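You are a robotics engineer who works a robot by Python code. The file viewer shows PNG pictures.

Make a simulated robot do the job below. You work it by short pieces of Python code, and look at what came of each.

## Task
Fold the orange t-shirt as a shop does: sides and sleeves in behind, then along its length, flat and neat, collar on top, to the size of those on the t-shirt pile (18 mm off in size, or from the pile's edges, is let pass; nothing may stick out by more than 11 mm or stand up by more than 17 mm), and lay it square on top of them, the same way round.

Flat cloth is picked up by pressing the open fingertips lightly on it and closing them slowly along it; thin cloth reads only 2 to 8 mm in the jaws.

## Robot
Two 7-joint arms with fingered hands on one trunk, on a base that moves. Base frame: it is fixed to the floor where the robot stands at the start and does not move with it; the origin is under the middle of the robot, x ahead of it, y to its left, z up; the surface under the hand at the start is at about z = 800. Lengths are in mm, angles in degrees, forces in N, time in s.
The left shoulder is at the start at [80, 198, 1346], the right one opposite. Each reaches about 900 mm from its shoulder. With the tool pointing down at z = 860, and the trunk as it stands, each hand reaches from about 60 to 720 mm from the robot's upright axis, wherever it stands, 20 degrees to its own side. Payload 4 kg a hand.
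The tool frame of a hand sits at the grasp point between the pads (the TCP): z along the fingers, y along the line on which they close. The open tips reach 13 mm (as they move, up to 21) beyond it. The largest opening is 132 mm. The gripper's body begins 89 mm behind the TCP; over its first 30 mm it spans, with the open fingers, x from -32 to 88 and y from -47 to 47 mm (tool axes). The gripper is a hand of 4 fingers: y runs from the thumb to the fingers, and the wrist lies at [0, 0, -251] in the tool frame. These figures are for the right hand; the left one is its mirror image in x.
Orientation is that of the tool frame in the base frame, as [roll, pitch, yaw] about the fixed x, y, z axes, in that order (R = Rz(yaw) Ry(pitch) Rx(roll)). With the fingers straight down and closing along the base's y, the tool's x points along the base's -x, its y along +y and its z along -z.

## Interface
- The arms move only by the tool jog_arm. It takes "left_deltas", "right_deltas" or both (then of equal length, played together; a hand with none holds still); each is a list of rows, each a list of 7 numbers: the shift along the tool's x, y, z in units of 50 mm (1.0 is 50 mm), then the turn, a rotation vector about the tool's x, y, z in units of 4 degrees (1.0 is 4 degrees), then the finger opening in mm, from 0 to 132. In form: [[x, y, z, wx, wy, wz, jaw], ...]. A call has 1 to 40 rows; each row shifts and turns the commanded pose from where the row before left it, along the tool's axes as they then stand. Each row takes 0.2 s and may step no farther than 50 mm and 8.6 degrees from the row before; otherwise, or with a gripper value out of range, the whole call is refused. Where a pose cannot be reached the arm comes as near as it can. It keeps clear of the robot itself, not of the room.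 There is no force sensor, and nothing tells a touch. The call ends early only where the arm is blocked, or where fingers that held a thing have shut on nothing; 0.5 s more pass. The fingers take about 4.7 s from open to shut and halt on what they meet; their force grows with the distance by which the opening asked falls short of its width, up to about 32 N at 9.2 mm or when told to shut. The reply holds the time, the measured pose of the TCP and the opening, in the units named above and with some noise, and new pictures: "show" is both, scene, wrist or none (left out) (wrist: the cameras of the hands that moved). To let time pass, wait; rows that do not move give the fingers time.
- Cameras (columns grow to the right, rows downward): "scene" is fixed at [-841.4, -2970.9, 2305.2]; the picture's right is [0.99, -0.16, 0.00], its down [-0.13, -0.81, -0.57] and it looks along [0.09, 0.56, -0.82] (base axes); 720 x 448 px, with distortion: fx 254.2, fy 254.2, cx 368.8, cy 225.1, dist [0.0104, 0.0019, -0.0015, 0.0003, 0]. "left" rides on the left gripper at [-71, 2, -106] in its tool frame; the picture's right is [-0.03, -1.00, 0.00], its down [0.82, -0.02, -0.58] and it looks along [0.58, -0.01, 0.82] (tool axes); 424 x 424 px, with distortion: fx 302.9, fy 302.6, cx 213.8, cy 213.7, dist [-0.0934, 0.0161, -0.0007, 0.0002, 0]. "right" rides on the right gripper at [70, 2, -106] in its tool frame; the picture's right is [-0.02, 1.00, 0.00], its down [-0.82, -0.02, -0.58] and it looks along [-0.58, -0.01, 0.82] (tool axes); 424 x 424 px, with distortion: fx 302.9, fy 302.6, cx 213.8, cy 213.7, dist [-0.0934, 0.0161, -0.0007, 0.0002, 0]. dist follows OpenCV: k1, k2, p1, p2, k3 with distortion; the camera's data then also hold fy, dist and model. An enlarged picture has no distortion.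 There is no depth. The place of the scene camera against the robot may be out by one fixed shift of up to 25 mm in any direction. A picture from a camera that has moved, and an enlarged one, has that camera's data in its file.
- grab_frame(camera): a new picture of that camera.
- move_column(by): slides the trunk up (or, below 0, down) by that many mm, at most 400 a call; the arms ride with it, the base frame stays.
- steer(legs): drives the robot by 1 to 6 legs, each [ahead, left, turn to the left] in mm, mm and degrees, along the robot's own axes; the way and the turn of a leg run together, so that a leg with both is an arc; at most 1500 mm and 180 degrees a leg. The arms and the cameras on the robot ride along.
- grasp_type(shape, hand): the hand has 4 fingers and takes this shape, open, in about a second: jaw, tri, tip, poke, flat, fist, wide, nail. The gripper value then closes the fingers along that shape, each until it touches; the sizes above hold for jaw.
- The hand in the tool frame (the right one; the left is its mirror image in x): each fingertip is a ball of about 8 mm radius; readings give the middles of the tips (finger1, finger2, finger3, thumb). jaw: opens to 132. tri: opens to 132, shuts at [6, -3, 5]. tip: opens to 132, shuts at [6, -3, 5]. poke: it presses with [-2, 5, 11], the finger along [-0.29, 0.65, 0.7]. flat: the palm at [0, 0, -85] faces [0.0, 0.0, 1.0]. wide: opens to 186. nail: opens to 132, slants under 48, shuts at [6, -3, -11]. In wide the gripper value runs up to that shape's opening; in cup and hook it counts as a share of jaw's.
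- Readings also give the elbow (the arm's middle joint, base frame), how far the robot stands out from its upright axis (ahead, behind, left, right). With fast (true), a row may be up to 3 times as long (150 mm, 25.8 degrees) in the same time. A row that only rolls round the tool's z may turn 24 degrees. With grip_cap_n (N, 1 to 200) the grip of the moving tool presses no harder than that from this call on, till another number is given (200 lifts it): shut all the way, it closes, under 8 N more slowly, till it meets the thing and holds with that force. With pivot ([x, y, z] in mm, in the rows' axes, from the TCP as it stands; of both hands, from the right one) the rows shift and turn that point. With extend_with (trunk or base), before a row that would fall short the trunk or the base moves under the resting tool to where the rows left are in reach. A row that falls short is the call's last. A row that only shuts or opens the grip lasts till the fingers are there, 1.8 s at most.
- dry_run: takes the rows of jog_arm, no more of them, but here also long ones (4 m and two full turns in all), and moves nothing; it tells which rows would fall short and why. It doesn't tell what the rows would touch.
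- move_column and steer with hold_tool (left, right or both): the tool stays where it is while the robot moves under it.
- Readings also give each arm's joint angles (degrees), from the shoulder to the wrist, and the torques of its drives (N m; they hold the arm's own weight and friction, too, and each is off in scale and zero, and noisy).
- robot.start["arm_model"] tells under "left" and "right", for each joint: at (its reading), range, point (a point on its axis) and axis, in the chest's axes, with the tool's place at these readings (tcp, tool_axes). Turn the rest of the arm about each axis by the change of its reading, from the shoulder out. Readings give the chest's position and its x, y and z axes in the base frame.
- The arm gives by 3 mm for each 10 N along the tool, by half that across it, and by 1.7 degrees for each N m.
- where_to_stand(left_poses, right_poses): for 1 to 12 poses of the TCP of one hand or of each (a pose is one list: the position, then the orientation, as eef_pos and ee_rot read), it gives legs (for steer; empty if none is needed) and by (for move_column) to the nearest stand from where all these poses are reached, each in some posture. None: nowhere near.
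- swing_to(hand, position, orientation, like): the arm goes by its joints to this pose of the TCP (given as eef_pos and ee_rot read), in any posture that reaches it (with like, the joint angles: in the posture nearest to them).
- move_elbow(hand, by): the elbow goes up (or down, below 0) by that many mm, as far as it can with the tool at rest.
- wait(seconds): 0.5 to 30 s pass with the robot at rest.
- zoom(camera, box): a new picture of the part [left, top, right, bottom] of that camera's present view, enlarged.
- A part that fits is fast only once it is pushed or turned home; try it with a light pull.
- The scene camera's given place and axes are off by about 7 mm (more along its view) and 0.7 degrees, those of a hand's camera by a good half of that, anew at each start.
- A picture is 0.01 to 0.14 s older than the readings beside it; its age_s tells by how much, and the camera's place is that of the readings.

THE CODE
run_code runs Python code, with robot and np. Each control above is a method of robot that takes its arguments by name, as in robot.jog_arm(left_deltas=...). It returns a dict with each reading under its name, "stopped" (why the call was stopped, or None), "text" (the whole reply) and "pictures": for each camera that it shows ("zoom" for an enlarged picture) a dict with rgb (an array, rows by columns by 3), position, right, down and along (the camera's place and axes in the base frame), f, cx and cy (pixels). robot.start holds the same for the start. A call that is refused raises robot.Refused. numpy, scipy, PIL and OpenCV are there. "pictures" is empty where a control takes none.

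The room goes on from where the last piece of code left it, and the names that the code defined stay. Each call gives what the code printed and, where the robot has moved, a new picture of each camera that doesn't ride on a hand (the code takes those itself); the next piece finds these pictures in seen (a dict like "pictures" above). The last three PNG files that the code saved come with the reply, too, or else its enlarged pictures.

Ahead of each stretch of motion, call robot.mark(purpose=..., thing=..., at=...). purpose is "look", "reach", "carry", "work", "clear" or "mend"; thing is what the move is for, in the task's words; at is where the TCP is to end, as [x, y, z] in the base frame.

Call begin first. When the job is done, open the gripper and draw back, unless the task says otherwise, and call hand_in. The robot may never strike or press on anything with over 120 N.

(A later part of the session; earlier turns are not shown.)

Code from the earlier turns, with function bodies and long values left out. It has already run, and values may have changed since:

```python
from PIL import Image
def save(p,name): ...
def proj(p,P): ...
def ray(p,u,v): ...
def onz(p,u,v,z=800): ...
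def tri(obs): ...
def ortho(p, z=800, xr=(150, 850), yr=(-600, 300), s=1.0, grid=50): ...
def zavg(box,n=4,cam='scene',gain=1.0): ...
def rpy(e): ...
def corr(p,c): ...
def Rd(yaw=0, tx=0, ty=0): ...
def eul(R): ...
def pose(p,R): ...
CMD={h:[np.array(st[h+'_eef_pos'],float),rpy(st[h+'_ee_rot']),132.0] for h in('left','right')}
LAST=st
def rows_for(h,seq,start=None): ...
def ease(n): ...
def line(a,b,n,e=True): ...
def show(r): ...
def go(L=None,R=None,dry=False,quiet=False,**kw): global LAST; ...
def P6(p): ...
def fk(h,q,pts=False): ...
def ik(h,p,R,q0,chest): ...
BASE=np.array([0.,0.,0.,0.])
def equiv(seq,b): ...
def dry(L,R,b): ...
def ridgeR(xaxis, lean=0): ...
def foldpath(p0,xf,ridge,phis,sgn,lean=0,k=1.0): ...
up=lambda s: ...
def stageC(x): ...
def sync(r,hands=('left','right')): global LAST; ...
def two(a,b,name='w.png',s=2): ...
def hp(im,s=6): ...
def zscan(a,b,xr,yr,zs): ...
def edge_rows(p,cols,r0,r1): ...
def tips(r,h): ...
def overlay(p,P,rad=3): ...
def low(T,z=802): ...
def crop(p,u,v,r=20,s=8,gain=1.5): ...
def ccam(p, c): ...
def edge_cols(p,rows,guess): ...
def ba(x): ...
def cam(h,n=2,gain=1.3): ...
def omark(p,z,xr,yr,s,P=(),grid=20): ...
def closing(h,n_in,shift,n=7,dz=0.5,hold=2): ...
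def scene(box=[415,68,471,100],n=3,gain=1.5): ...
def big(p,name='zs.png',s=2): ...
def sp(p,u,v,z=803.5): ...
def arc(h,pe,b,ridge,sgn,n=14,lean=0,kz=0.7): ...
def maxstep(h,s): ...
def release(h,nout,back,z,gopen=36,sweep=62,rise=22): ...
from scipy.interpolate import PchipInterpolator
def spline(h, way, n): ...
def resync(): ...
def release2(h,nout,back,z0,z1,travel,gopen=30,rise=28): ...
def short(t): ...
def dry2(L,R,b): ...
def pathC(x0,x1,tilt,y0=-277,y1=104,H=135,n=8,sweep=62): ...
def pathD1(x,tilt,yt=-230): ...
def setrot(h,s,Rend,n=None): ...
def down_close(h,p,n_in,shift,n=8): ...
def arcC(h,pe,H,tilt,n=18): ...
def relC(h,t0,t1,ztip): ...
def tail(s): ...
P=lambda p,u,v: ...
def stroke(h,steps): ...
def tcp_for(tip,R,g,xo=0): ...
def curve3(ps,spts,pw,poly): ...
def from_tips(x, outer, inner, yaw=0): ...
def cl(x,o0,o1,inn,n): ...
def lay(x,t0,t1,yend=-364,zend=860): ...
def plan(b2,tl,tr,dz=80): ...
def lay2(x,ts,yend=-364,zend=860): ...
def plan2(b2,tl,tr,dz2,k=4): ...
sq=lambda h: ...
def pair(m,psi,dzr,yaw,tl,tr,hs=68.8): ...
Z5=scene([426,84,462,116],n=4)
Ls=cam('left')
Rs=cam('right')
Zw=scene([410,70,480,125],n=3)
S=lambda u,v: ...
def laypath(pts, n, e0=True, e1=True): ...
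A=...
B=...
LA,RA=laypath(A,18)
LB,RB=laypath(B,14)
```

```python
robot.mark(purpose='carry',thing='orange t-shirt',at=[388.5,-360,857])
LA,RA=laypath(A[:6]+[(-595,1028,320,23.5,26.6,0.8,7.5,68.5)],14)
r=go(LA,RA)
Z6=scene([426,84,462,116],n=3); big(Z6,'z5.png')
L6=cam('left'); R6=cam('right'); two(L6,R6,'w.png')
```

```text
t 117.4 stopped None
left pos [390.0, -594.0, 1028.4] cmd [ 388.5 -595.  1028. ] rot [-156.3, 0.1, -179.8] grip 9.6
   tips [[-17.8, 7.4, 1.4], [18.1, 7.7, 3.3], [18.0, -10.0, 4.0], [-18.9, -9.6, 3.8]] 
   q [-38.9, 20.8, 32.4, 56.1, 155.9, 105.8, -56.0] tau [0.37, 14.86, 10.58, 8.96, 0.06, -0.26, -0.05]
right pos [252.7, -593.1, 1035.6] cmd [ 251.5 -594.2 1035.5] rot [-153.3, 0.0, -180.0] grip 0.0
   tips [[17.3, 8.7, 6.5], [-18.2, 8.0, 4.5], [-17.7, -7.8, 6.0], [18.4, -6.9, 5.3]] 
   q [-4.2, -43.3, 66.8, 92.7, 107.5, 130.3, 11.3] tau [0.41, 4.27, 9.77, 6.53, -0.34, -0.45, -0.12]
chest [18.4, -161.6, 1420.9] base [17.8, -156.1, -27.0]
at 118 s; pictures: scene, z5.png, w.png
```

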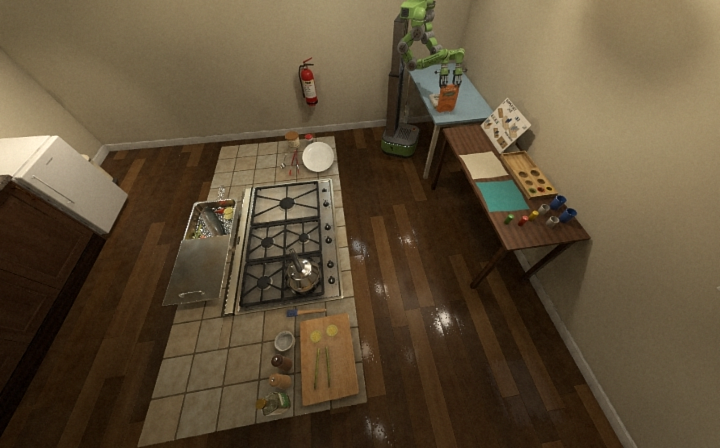

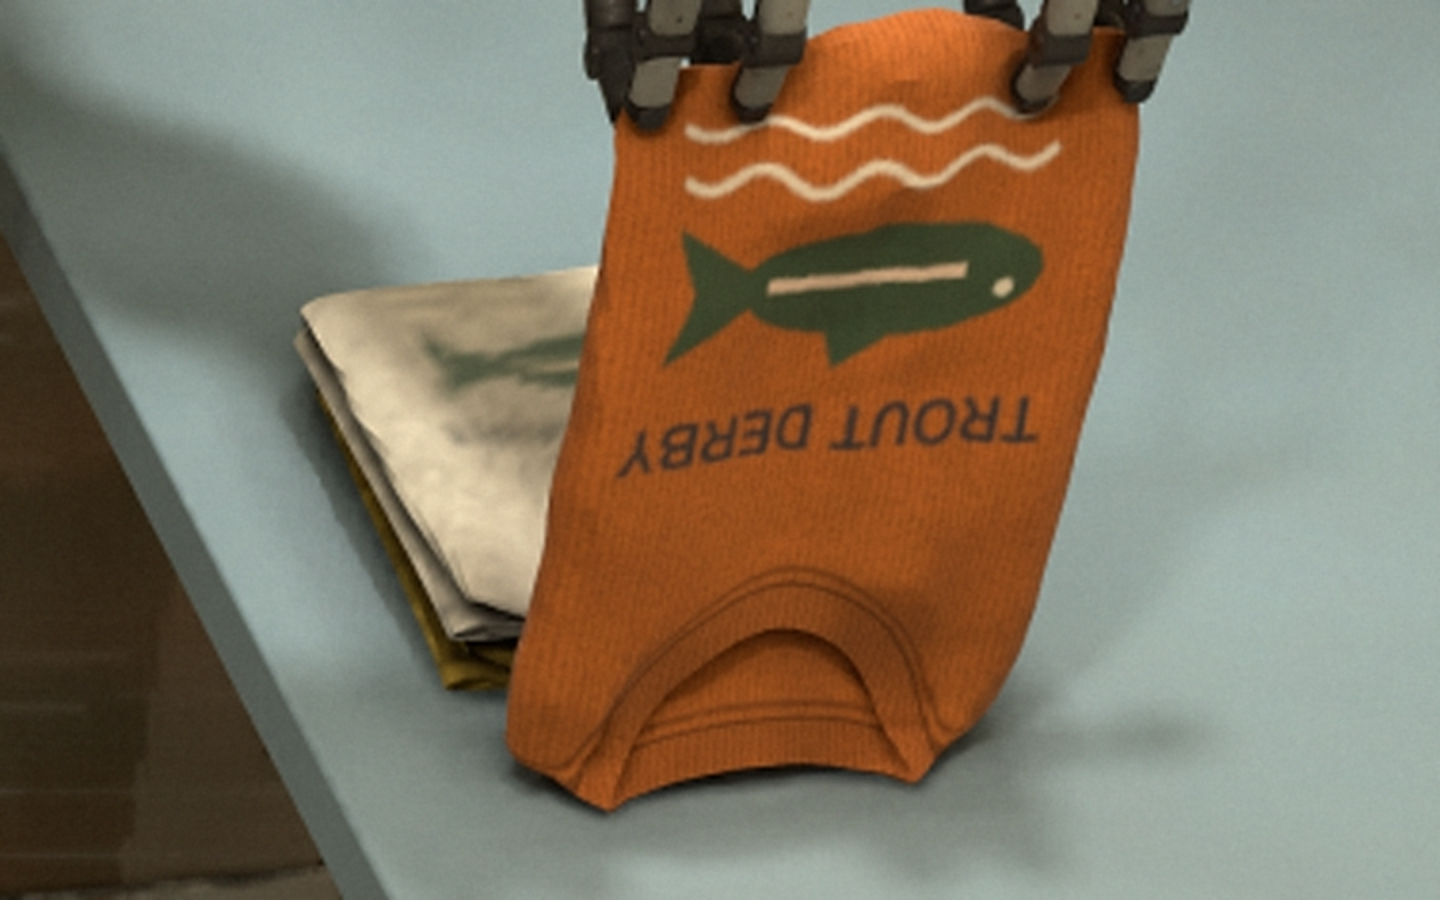

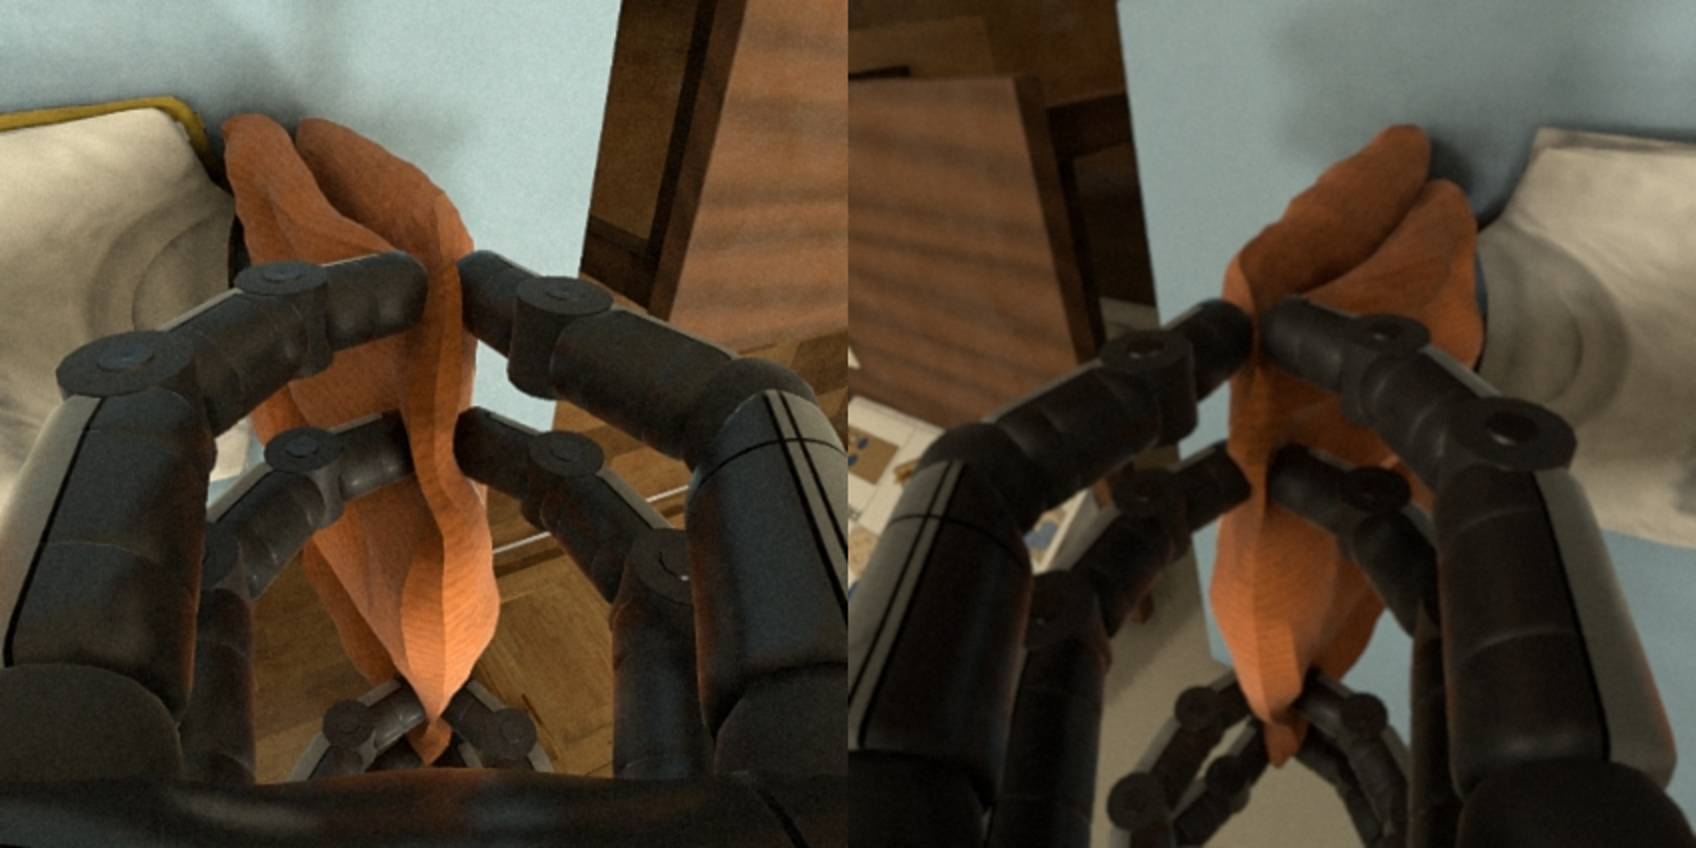

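```python
S=lambda u,v:(Z6,u/2,v/2)
for name,obs in [('collar far corner',[S(985,715),P(L6,300,120)]),('collar near corner',[S(507,748),P(R6,1418,127)])]:
    X,res=tri(obs); print(name,X.round(1),np.round(res,1))
for name,pp in [('hem far',P(L6,245,114)),('hem far2',P(L6,222,130)),('hem far3',P(L6,232,200)),('hem near',P(R6,1445,181)),('hem near2',P(R6,1475,225)),('hem near3',P(R6,1482,340)),('white neck L',P(L6,230,192)),('white neck R',P(R6,1480,232)),('white sh L',P(L6,165,113)),('white sh R',P(R6,1540,130))]:
    print(name,[onz(pp[0],pp[1],pp[2],z).round(0) for z in (805,820,837)])
for name,(u,v) in [('near neck',(610,810)),('far neck',(918,782))]:
    print(name,sp(Z6,u,v,803))
```

```text
collar far corner [ 409.8 -622.1  806.8] [1.7 1.7]
collar near corner [ 226.8 -624.6  812.6] [1.2 1.2]
hem far [array([ 412., -595.,  805.]), array([ 414., -593.,  820.]), array([ 416., -590.,  837.])]
hem far2 [array([ 406., -584.,  805.]), array([ 408., -582.,  820.]), array([ 410., -580.,  837.])]
hem far3 [array([ 372., -584.,  805.]), array([ 376., -582.,  820.]), array([ 380., -580.,  837.])]
hem near [array([ 252., -610.,  805.]), array([ 248., -606.,  820.]), array([ 244., -603.,  837.])]
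hem near2 [array([ 272., -591.,  805.]), array([ 268., -589.,  820.]), array([ 263., -586.,  837.])]
hem near3 [array([ 336., -578.,  805.]), array([ 329., -576.,  820.]), array([ 320., -574.,  837.])]
white neck L [array([ 376., -583.,  805.]), array([ 380., -582.,  820.]), array([ 384., -580.,  837.])]
white neck R [array([ 275., -588.,  805.]), array([ 271., -586.,  820.]), array([ 266., -584.,  837.])]
white sh L [array([ 415., -559.,  805.]), array([ 416., -558.,  820.]), array([ 419., -558.,  837.])]
white sh R [array([ 224., -568.,  805.]), array([ 222., -567.,  820.]), array([ 219., -565.,  837.])]
near neck [ 260. -654.  803.]
far neck [ 376. -654.  803.]
at 118 s; pictures: none, as the robot has not moved
```

```python
C=[(-595,1028,320,23.5,26.6,0.8,7.5,68.5),(-565,1022,319.5,23.5,26,1.5,7.4,68.5),(-525,1006,319,23,25,2.5,7,68.5),(-485,982,319,22.5,24,3.5,6.5,68.5),(-455,959,319,22,23.3,4.3,5.8,68.5)]
LC,RC=laypath(C,11)
print(dry2(LC,RC,BASE))
r=go(LC,RC)
Z7=scene([426,84,462,116],n=3); big(Z7,'z5.png')
L7=cam('left'); R7=cam('right'); two(L7,R7,'w.png')
```

```text
ok
t 121.2 stopped None
left pos [388.4, -454.2, 958.9] cmd [ 387.5 -455.   959. ] rot [-157.7, -0.2, -180.0] grip 9.6
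   tips [[-17.8, 7.4, 1.4], [18.1, 7.7, 3.3], [18.0, -10.0, 4.0], [-18.9, -9.6, 3.8]] 
   q [-31.0, -7.3, 38.7, 77.0, 156.9, 108.5, -64.8] tau [0.11, 9.64, 9.47, 8.9, 0.02, -0.19, -0.03]
right pos [251.9, -450.2, 964.8] cmd [ 250.5 -450.7  964.8] rot [-156.4, -0.2, 179.9] grip 0.0
   tips [[17.3, 8.7, 6.5], [-18.2, 8.0, 4.5], [-17.7, -7.8, 6.0], [18.4, -6.9, 5.3]] 
   q [-32.3, -44.4, 56.1, 94.7, 103.6, 136.9, 36.3] tau [0.4, 2.54, 8.78, 6.94, -0.37, -0.25, -0.05]
chest [18.2, -160.8, 1420.9] base [17.8, -156.1, -27.0]
at 121 s; pictures: scene, z5.png, w.png
```

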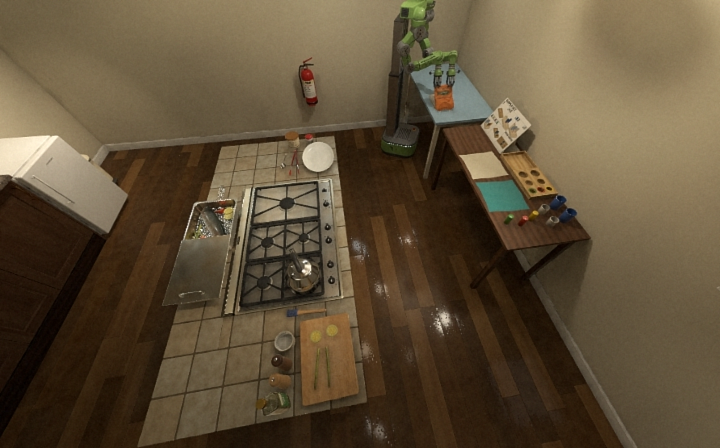

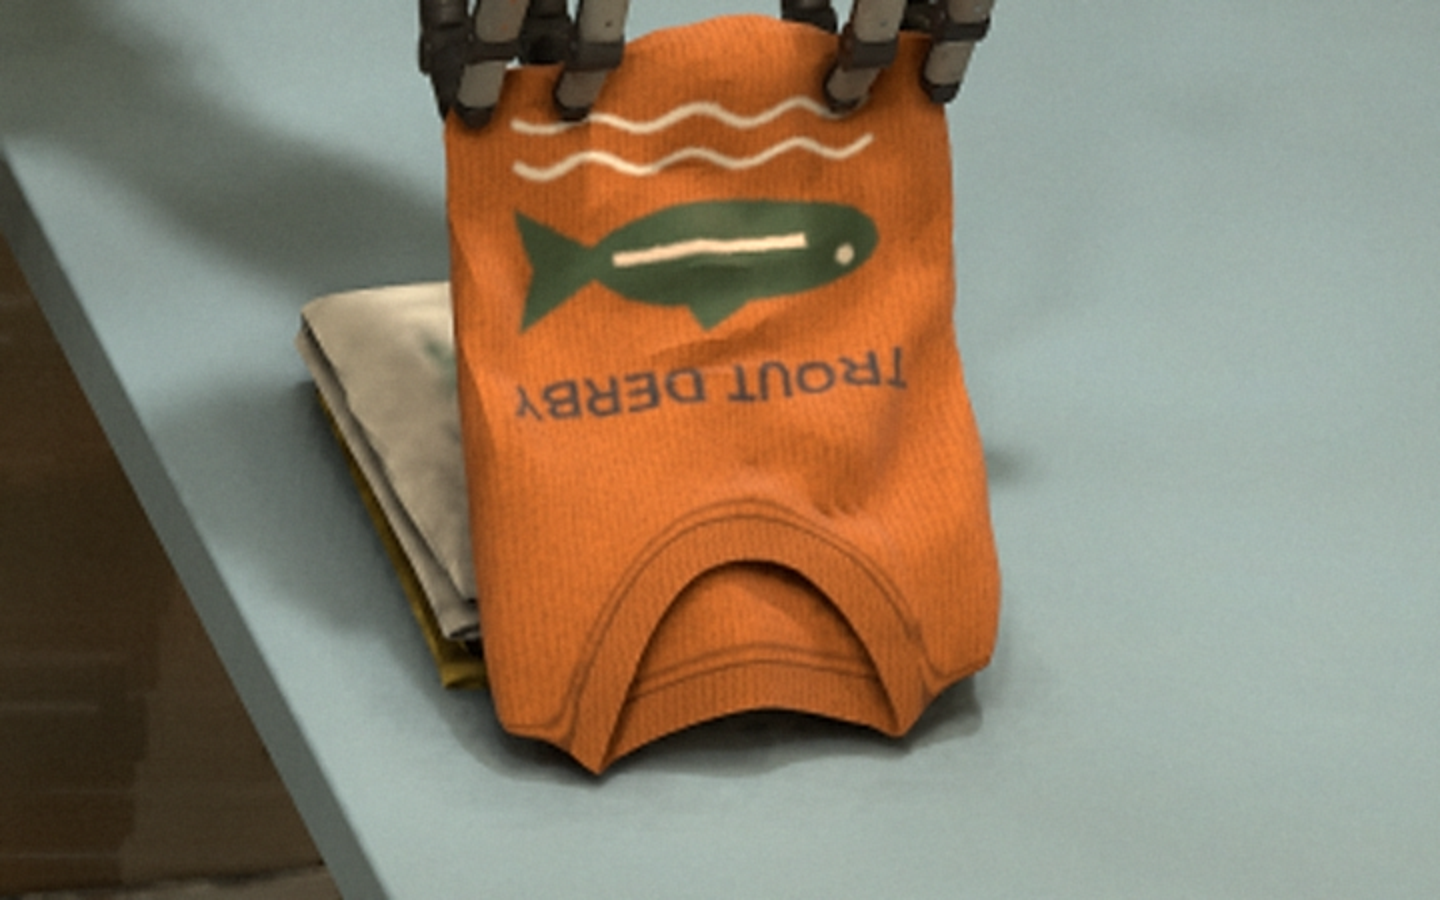

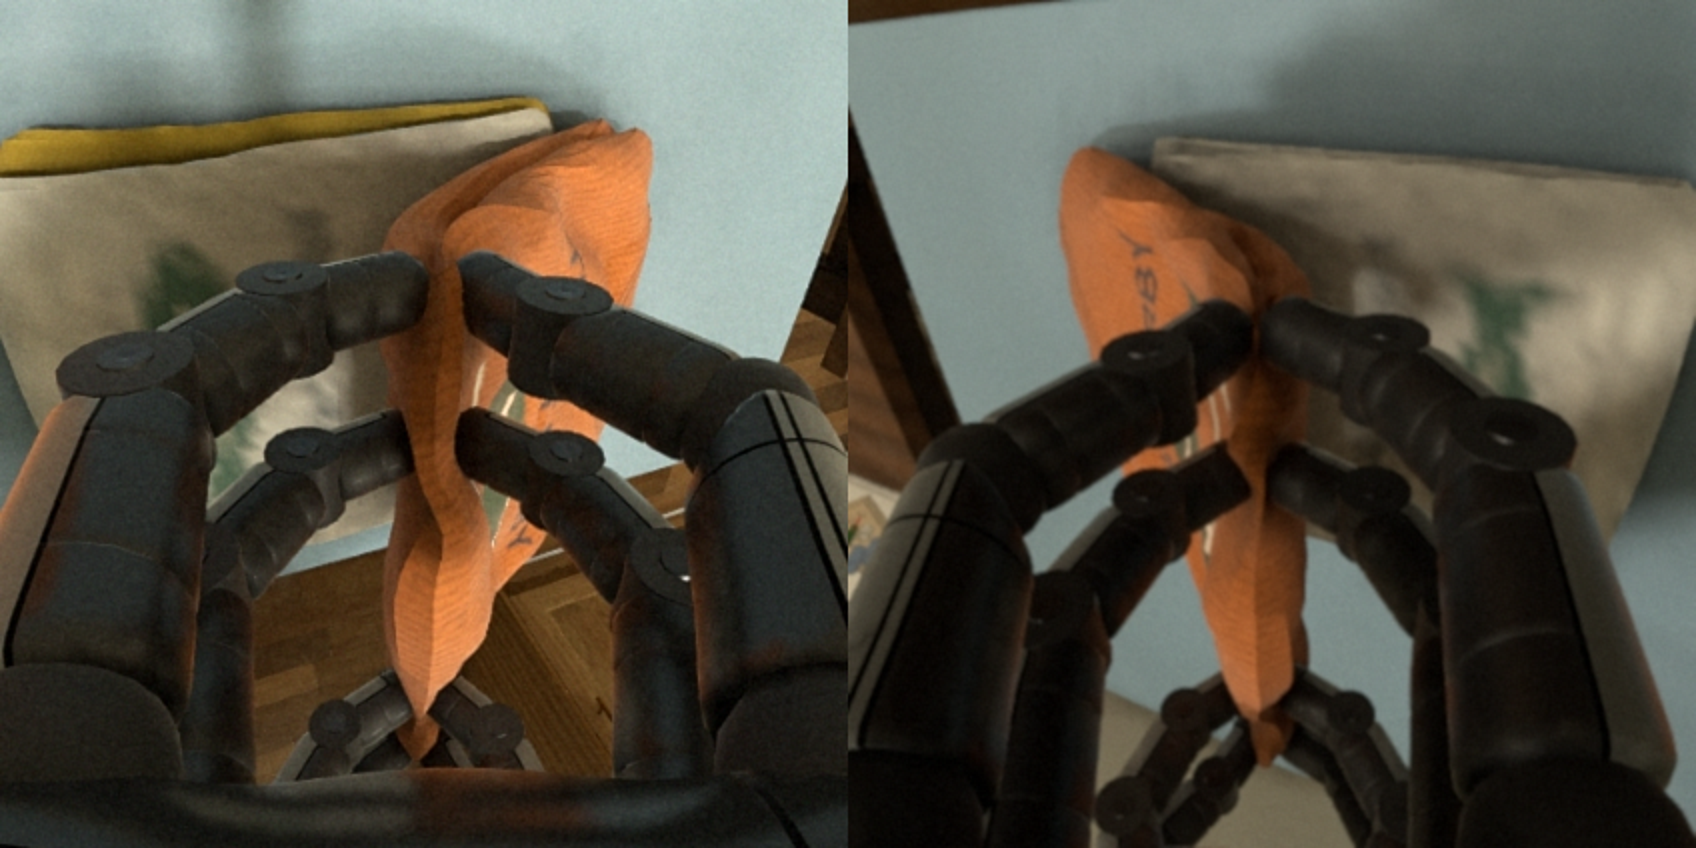

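```python
S=lambda u,v:(Z7,u/2,v/2)
for name,obs in [('collar far corner',[S(988,662),P(L7,640,130)]),('collar near corner',[S(503,728),P(R7,1085,148)]),('white far sh',[P(L7,548,112),P(L6,165,113)]),('white near sh',[S(447,638),P(R7,1157,142)])]:
    X,res=tri(obs); print(name,X.round(1),np.round(res,1))
for name,pp in [('hem far',P(L7,603,120)),('far edge',P(L7,500,155)),('far edge2',P(L7,400,220)),('near edge',P(R7,1170,190)),('near edge2',P(R7,1260,230)),('white far fold',P(L7,0,180)),('white far mid',P(L7,250,152)),('must far fold',P(L7,20,130)),('must far sh',P(L7,535,98)),('white near fold',P(R7,1690,185)),('white near mid',P(R7,1400,158))]:
    print(name,[onz(pp[0],pp[1],pp[2],z).round(0) for z in (820,837,850)])
for name,(u,v) in [('near neck',(598,772)),('far neck',(900,737))]:
    print(name,sp(Z7,u,v,803),sp(Z7,u,v,812))
Image.fromarray(np.hstack([ortho(L7,837,(180,460),(-680,-300),2,20),ortho(R7,837,(180,460),(-680,-300),2,20)])).save('o.png')
```

```text
collar far corner [ 410.6 -614.3  822.3] [0.4 0.4]
collar near corner [ 228.6 -614.1  813.9] [0.8 0.8]
white far sh [ 418.6 -558.   830.5] [0.9 0.9]
white near sh [ 221.9 -566.   821.8] [0.5 0.5]
hem far [array([ 414., -594.,  820.]), array([ 417., -581.,  837.]), array([ 419., -571.,  850.])]
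far edge [array([ 401., -543.,  820.]), array([ 405., -534.,  837.]), array([ 408., -527.,  850.])]
far edge2 [array([ 377., -498.,  820.]), array([ 383., -492.,  837.]), array([ 387., -487.,  850.])]
near edge [array([ 243., -563.,  820.]), array([ 239., -552.,  837.]), array([ 235., -543.,  850.])]
near edge2 [array([ 258., -518.,  820.]), array([ 252., -510.,  837.]), array([ 247., -504.,  850.])]
white far fold [array([ 406., -357.,  820.]), array([ 410., -361.,  837.]), array([ 412., -364.,  850.])]
white far mid [array([ 408., -440.,  820.]), array([ 411., -438.,  837.]), array([ 414., -436.,  850.])]
must far fold [array([ 421., -367.,  820.]), array([ 424., -370.,  837.]), array([ 425., -373.,  850.])]
must far sh [array([ 423., -558.,  820.]), array([ 426., -547.,  837.]), array([ 427., -539.,  850.])]
white near fold [array([ 223., -359.,  820.]), array([ 220., -362.,  837.]), array([ 217., -364.,  850.])]
white near mid [array([ 223., -458.,  820.]), array([ 220., -454.,  837.]), array([ 217., -451.,  850.])]
near neck [ 263. -629.  803.] [ 256. -643.  812.]
far neck [ 379. -625.  803.] [ 372. -639.  812.]
at 121 s; pictures: o.png
```

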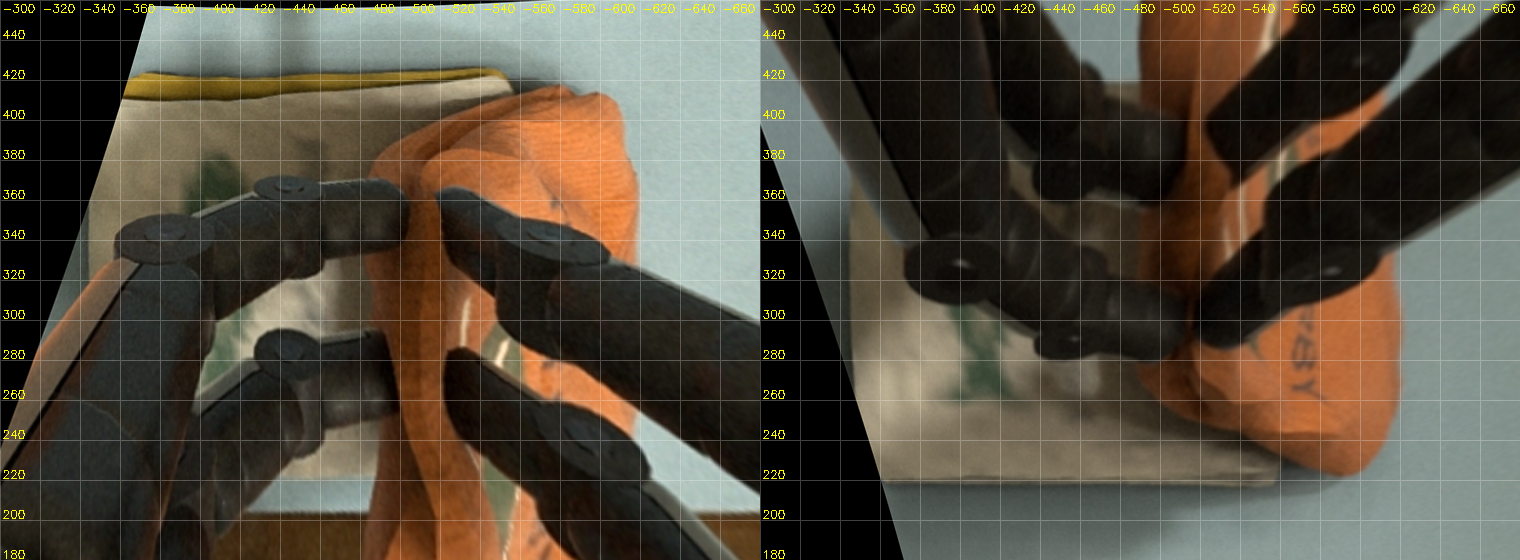

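```python
D=[(-455,959,319,22,23.3,4.3,5.8,68.5),(-420,930,319,21.3,22.3,5,4.5,68.5),(-390,898,319,20.6,21.2,6,2.5,68.5),(-374,874,319,20.2,20.5,6.5,1.2,68.5),(-364,858,319,20,20,7,0.5,68.5)]
LD,RD_=laypath(D,12)
print(dry2(LD,RD_,BASE))
r=go(LD,RD_)
Z8=scene([425,86,457,112],n=3); big(Z8,'z5.png')
L8=cam('left'); R8=cam('right'); two(L8,R8,'w.png')
print(tips(r,'left').round(1),tips(r,'right').round(1))
```

```text
ok
t 124.1 stopped None
left pos [387.9, -362.8, 858.5] cmd [ 387.5 -364.   858. ] rot [-159.7, -0.2, -179.9] grip 9.6
   tips [[-17.7, 7.3, 2.8], [18.1, 7.7, 3.3], [18.0, -10.0, 4.0], [-18.9, -9.6, 3.8]] 
   q [-23.5, -16.6, 28.8, 83.0, 164.3, 95.3, -68.6] tau [-0.23, 5.39, 8.38, 8.7, -0.09, -0.13, -0.06]
right pos [251.5, -356.4, 858.2] cmd [ 250.5 -357.   858.5] rot [-159.9, -0.2, 179.8] grip 0.0
   tips [[17.3, 8.7, 6.5], [-18.2, 8.0, 4.5], [-17.7, -7.8, 6.0], [18.4, -6.9, 5.3]] 
   q [-49.1, -32.4, 39.7, 85.3, 117.5, 124.6, 66.4] tau [0.16, 2.28, 7.89, 6.97, -0.1, 0.29, -0.09]
chest [18.0, -160.3, 1420.1] base [17.8, -156.1, -27.0]
[[ 405.6 -356.9  853.3]
 [ 369.8 -356.8  852.8]
 [ 369.9 -373.6  858.3]
 [ 406.8 -373.1  858.2]] [[ 234.2 -350.4  849.2]
 [ 269.7 -350.5  851.2]
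 [ 269.2 -365.8  855.2]
 [ 233.1 -364.6  855.7]]
at 124 s; pictures: scene, z5.png, w.png
```

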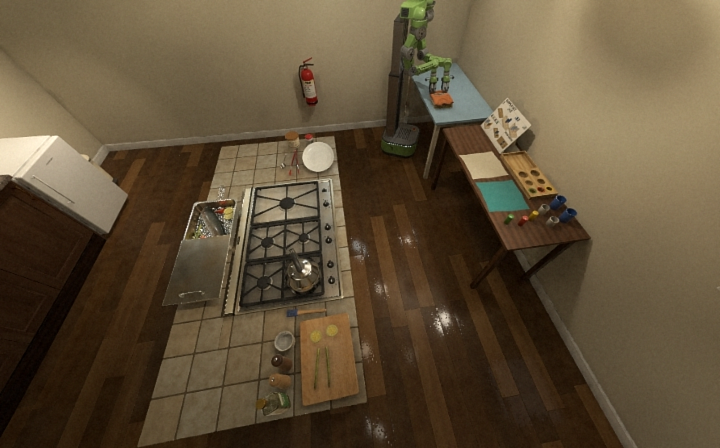

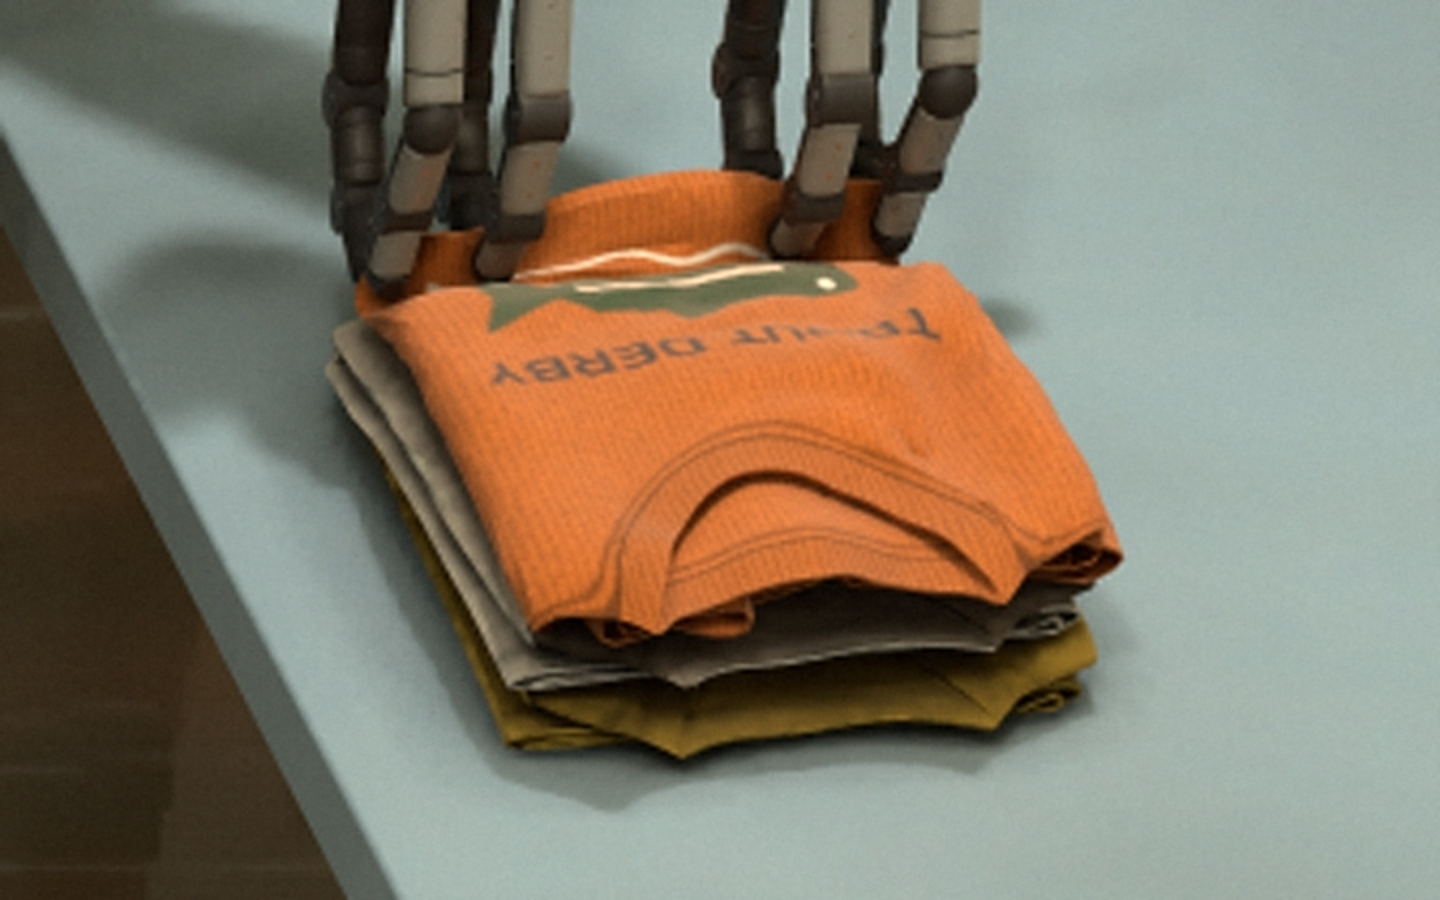

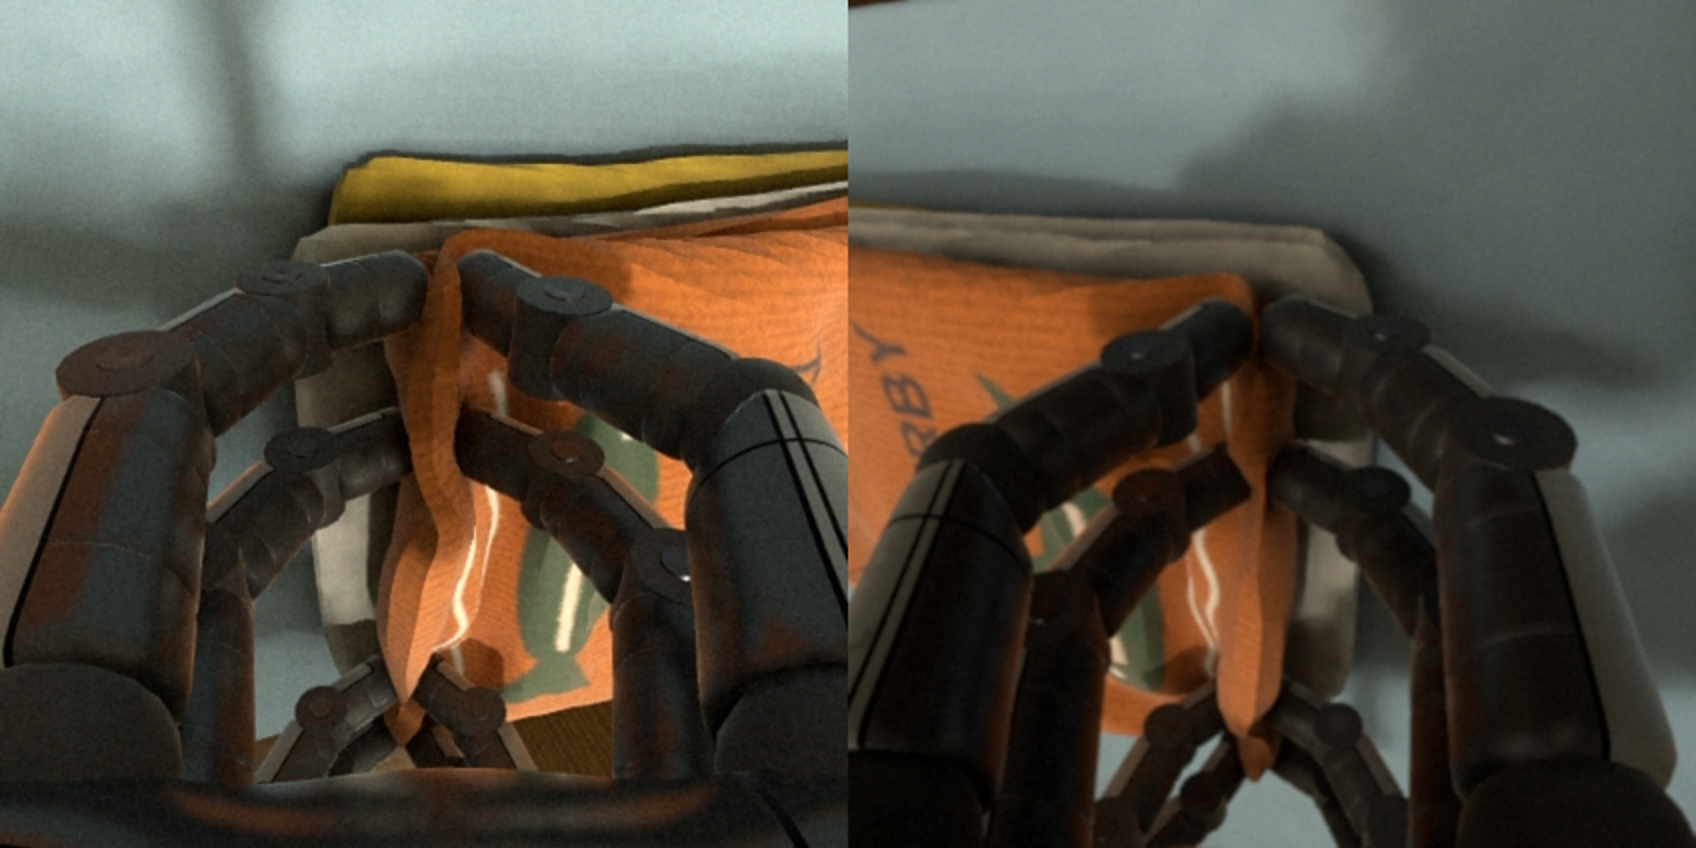

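```python
Z9=scene([432,96,456,111],n=5,gain=1.8); big(Z9,'z9.png')
S=lambda u,v:(Z8,u/2,v/2)
for name,obs in [('Y',[S(508,377),P(R8,884,354)]),('fish tail tip',[S(490,332),P(R8,975,372)]),('fish tail tip L',[S(490,332),P(L8,590,692)]),('fish tail tip LR',[P(R8,975,372),P(L8,590,692)]),('fish eye',[S(827,284),P(L8,625,437)]),('T',[S(922,325),P(L8,812,372)])]:
    X,res=tri(obs); print(name,X.round(1),np.round(res,1))
for name,(u,v) in [('near neck',(657,635)),('far neck',(1003,603)),('near sh',(533,630)),('far sh',(1108,528)),('far hem',(1122,562)),('w near neck',(688,687)),('w far neck',(995,650))]:
    o,d=ray(Z8,u/2,v/2)
    print(name,[(o+d*(z-o[2])/d[2]).round(0) for z in (830,840,850,860)])
Image.fromarray(np.hstack([ortho(L8,840,(180,460),(-560,-300),2.5,20),ortho(R8,840,(180,460),(-560,-300),2.5,20)])).save('o.png')
```

```text
Y [ 244.6 -458.5  867. ] [0.1 0.1]
fish tail tip [ 246.9 -429.1  865.7] [1. 1.]
fish tail tip L [ 246.4 -428.1  867.8] [2.2 2.2]
fish tail tip LR [ 244.3 -426.8  868. ] [0.9 0.9]
fish eye [ 367.1 -413.4  864.9] [2.3 2.3]
T [ 382.  -461.2  874.2] [1.6 1.6]
near neck [array([ 274., -555.,  830.]), array([ 266., -571.,  840.]), array([ 259., -587.,  850.]), array([ 251., -604.,  860.])]
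far neck [array([ 391., -555.,  830.]), array([ 383., -571.,  840.]), array([ 375., -587.,  850.]), array([ 366., -604.,  860.])]
near sh [array([ 235., -545.,  830.]), array([ 227., -562.,  840.]), array([ 220., -578.,  850.]), array([ 213., -595.,  860.])]
far sh [array([ 440., -517.,  830.]), array([ 432., -533.,  840.]), array([ 423., -550.,  850.]), array([ 415., -567.,  860.])]
far hem [array([ 438., -537.,  830.]), array([ 429., -554.,  840.]), array([ 421., -570.,  850.]), array([ 412., -587.,  860.])]
w near neck [array([ 274., -586.,  830.]), array([ 267., -602.,  840.]), array([ 259., -618.,  850.]), array([ 252., -634.,  860.])]
w far neck [array([ 379., -581.,  830.]), array([ 371., -597.,  840.]), array([ 363., -613.,  850.]), array([ 355., -630.,  860.])]
at 124 s; pictures: z9.png, o.png
```

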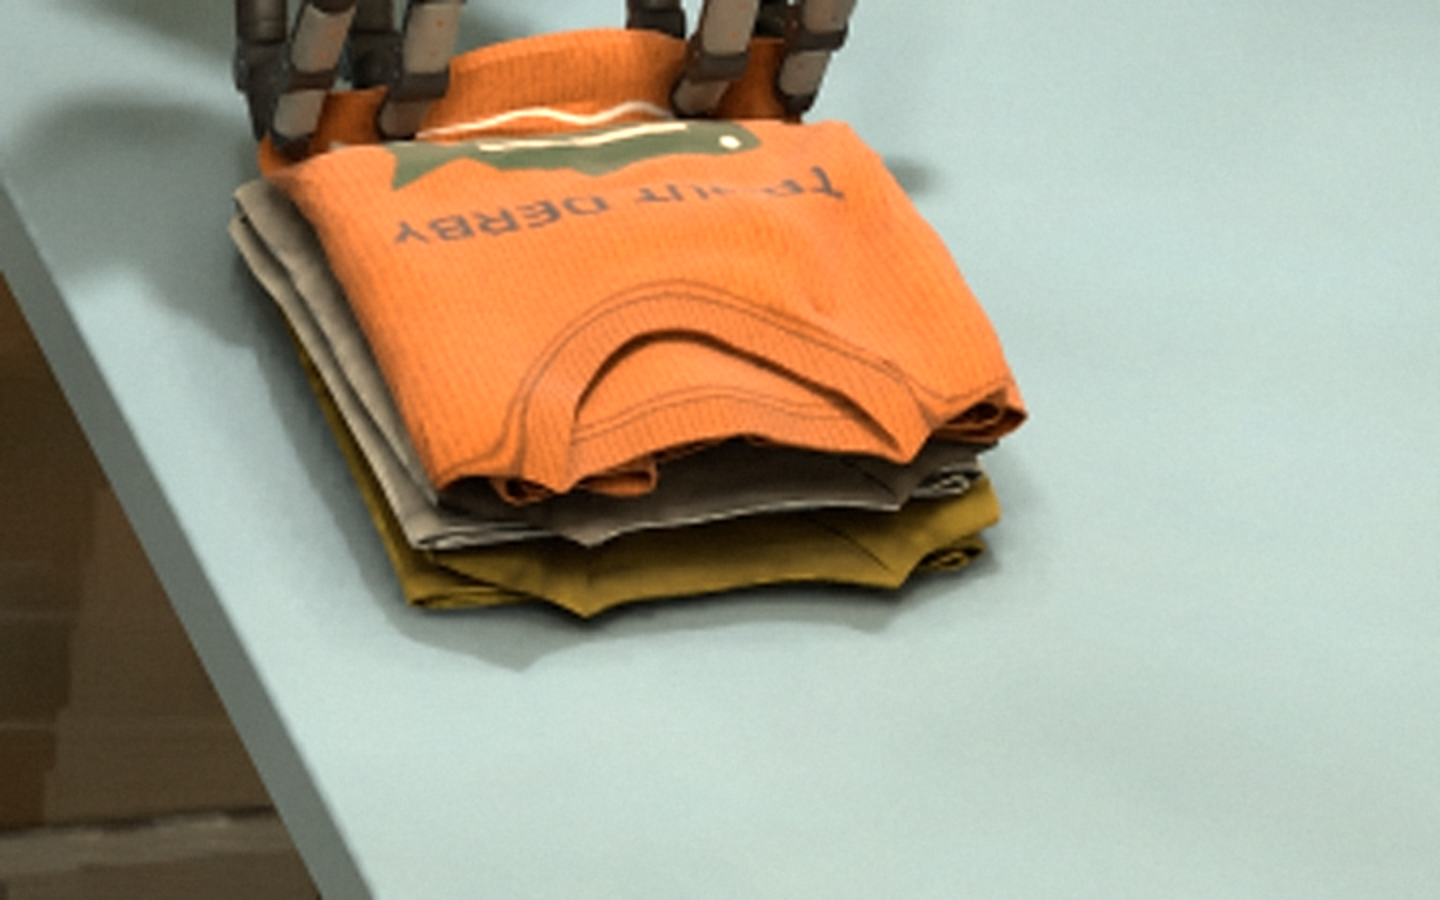

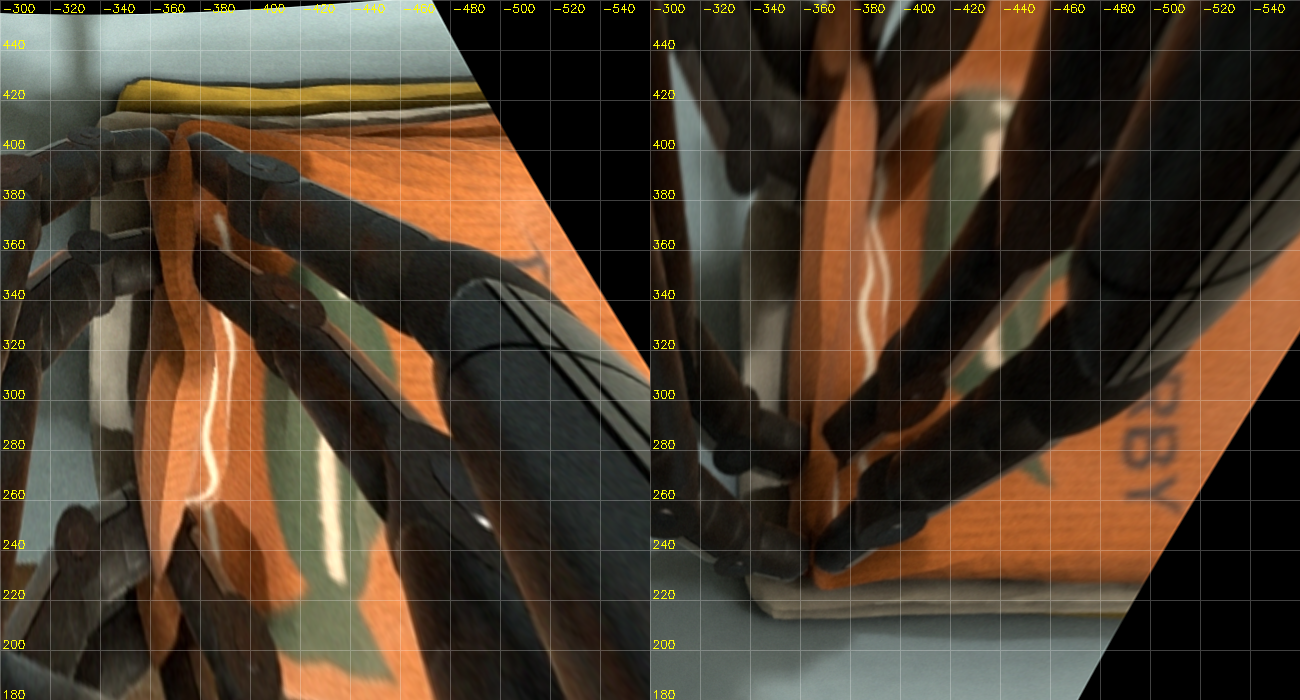

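```python
robot.mark(purpose='work',thing='orange t-shirt',at=[387.5,-335,852])
def hold_open(h,gs,shift,tilts):
    p0,R0,_=CMD[h]; out=[]
    for g,s,t in zip(gs,shift,tilts):
        R=Rd(0,tx=-t); out.append([p0+R0@np.array([0,s,0]),R,g])
    return out
L=hold_open('left',[6,12,18,24],[0,0.5,1.5,3],[20]*4); R=hold_open('right',[6,12,18,24],[0,1,2.5,5],[20]*4)
r=go(L,R)
print(tips(r,'left').round(1),tips(r,'right').round(1))
L9=cam('left'); R9=cam('right'); two(L9,R9,'w.png')
Z9=scene([425,86,457,112],n=3); big(Z9,'z5.png')
```

```text
t 126.0 stopped None
left pos [387.8, -359.9, 857.3] cmd [ 387.5 -361.2  857. ] rot [-159.7, -0.2, -179.9] grip 24.9
   tips [[-18.3, 20.0, 4.5], [16.9, 20.0, 5.5], [17.1, -19.7, 5.7], [-19.6, -20.4, 5.2]] 
   q [-23.2, -16.9, 28.8, 83.2, 164.4, 95.2, -68.9] tau [-0.28, 5.96, 7.92, 8.74, 0.18, -0.16, -0.03]
right pos [251.1, -351.9, 856.7] cmd [ 250.5 -352.3  856.8] rot [-159.9, -0.3, 179.8] grip 23.1
   tips [[17.6, 19.6, 5.4], [-18.6, 19.7, 4.4], [-18.0, -19.7, 4.2], [17.5, -20.7, 5.9]] 
   q [-49.9, -32.0, 39.5, 85.0, 117.6, 124.8, 67.2] tau [0.4, 3.59, 8.01, 7.36, -0.21, -0.14, -0.03]
chest [18.2, -159.9, 1420.1] base [17.8, -156.1, -27.0]
[[ 406.  -342.7  846.1]
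 [ 370.8 -343.1  845.3]
 [ 370.7 -380.4  858.8]
 [ 407.4 -380.8  859.4]] [[ 233.5 -335.3  845. ]
 [ 269.7 -335.   845.7]
 [ 269.  -371.9  859.4]
 [ 233.5 -373.3  858.4]]
at 126 s; pictures: scene, w.png, z5.png
```

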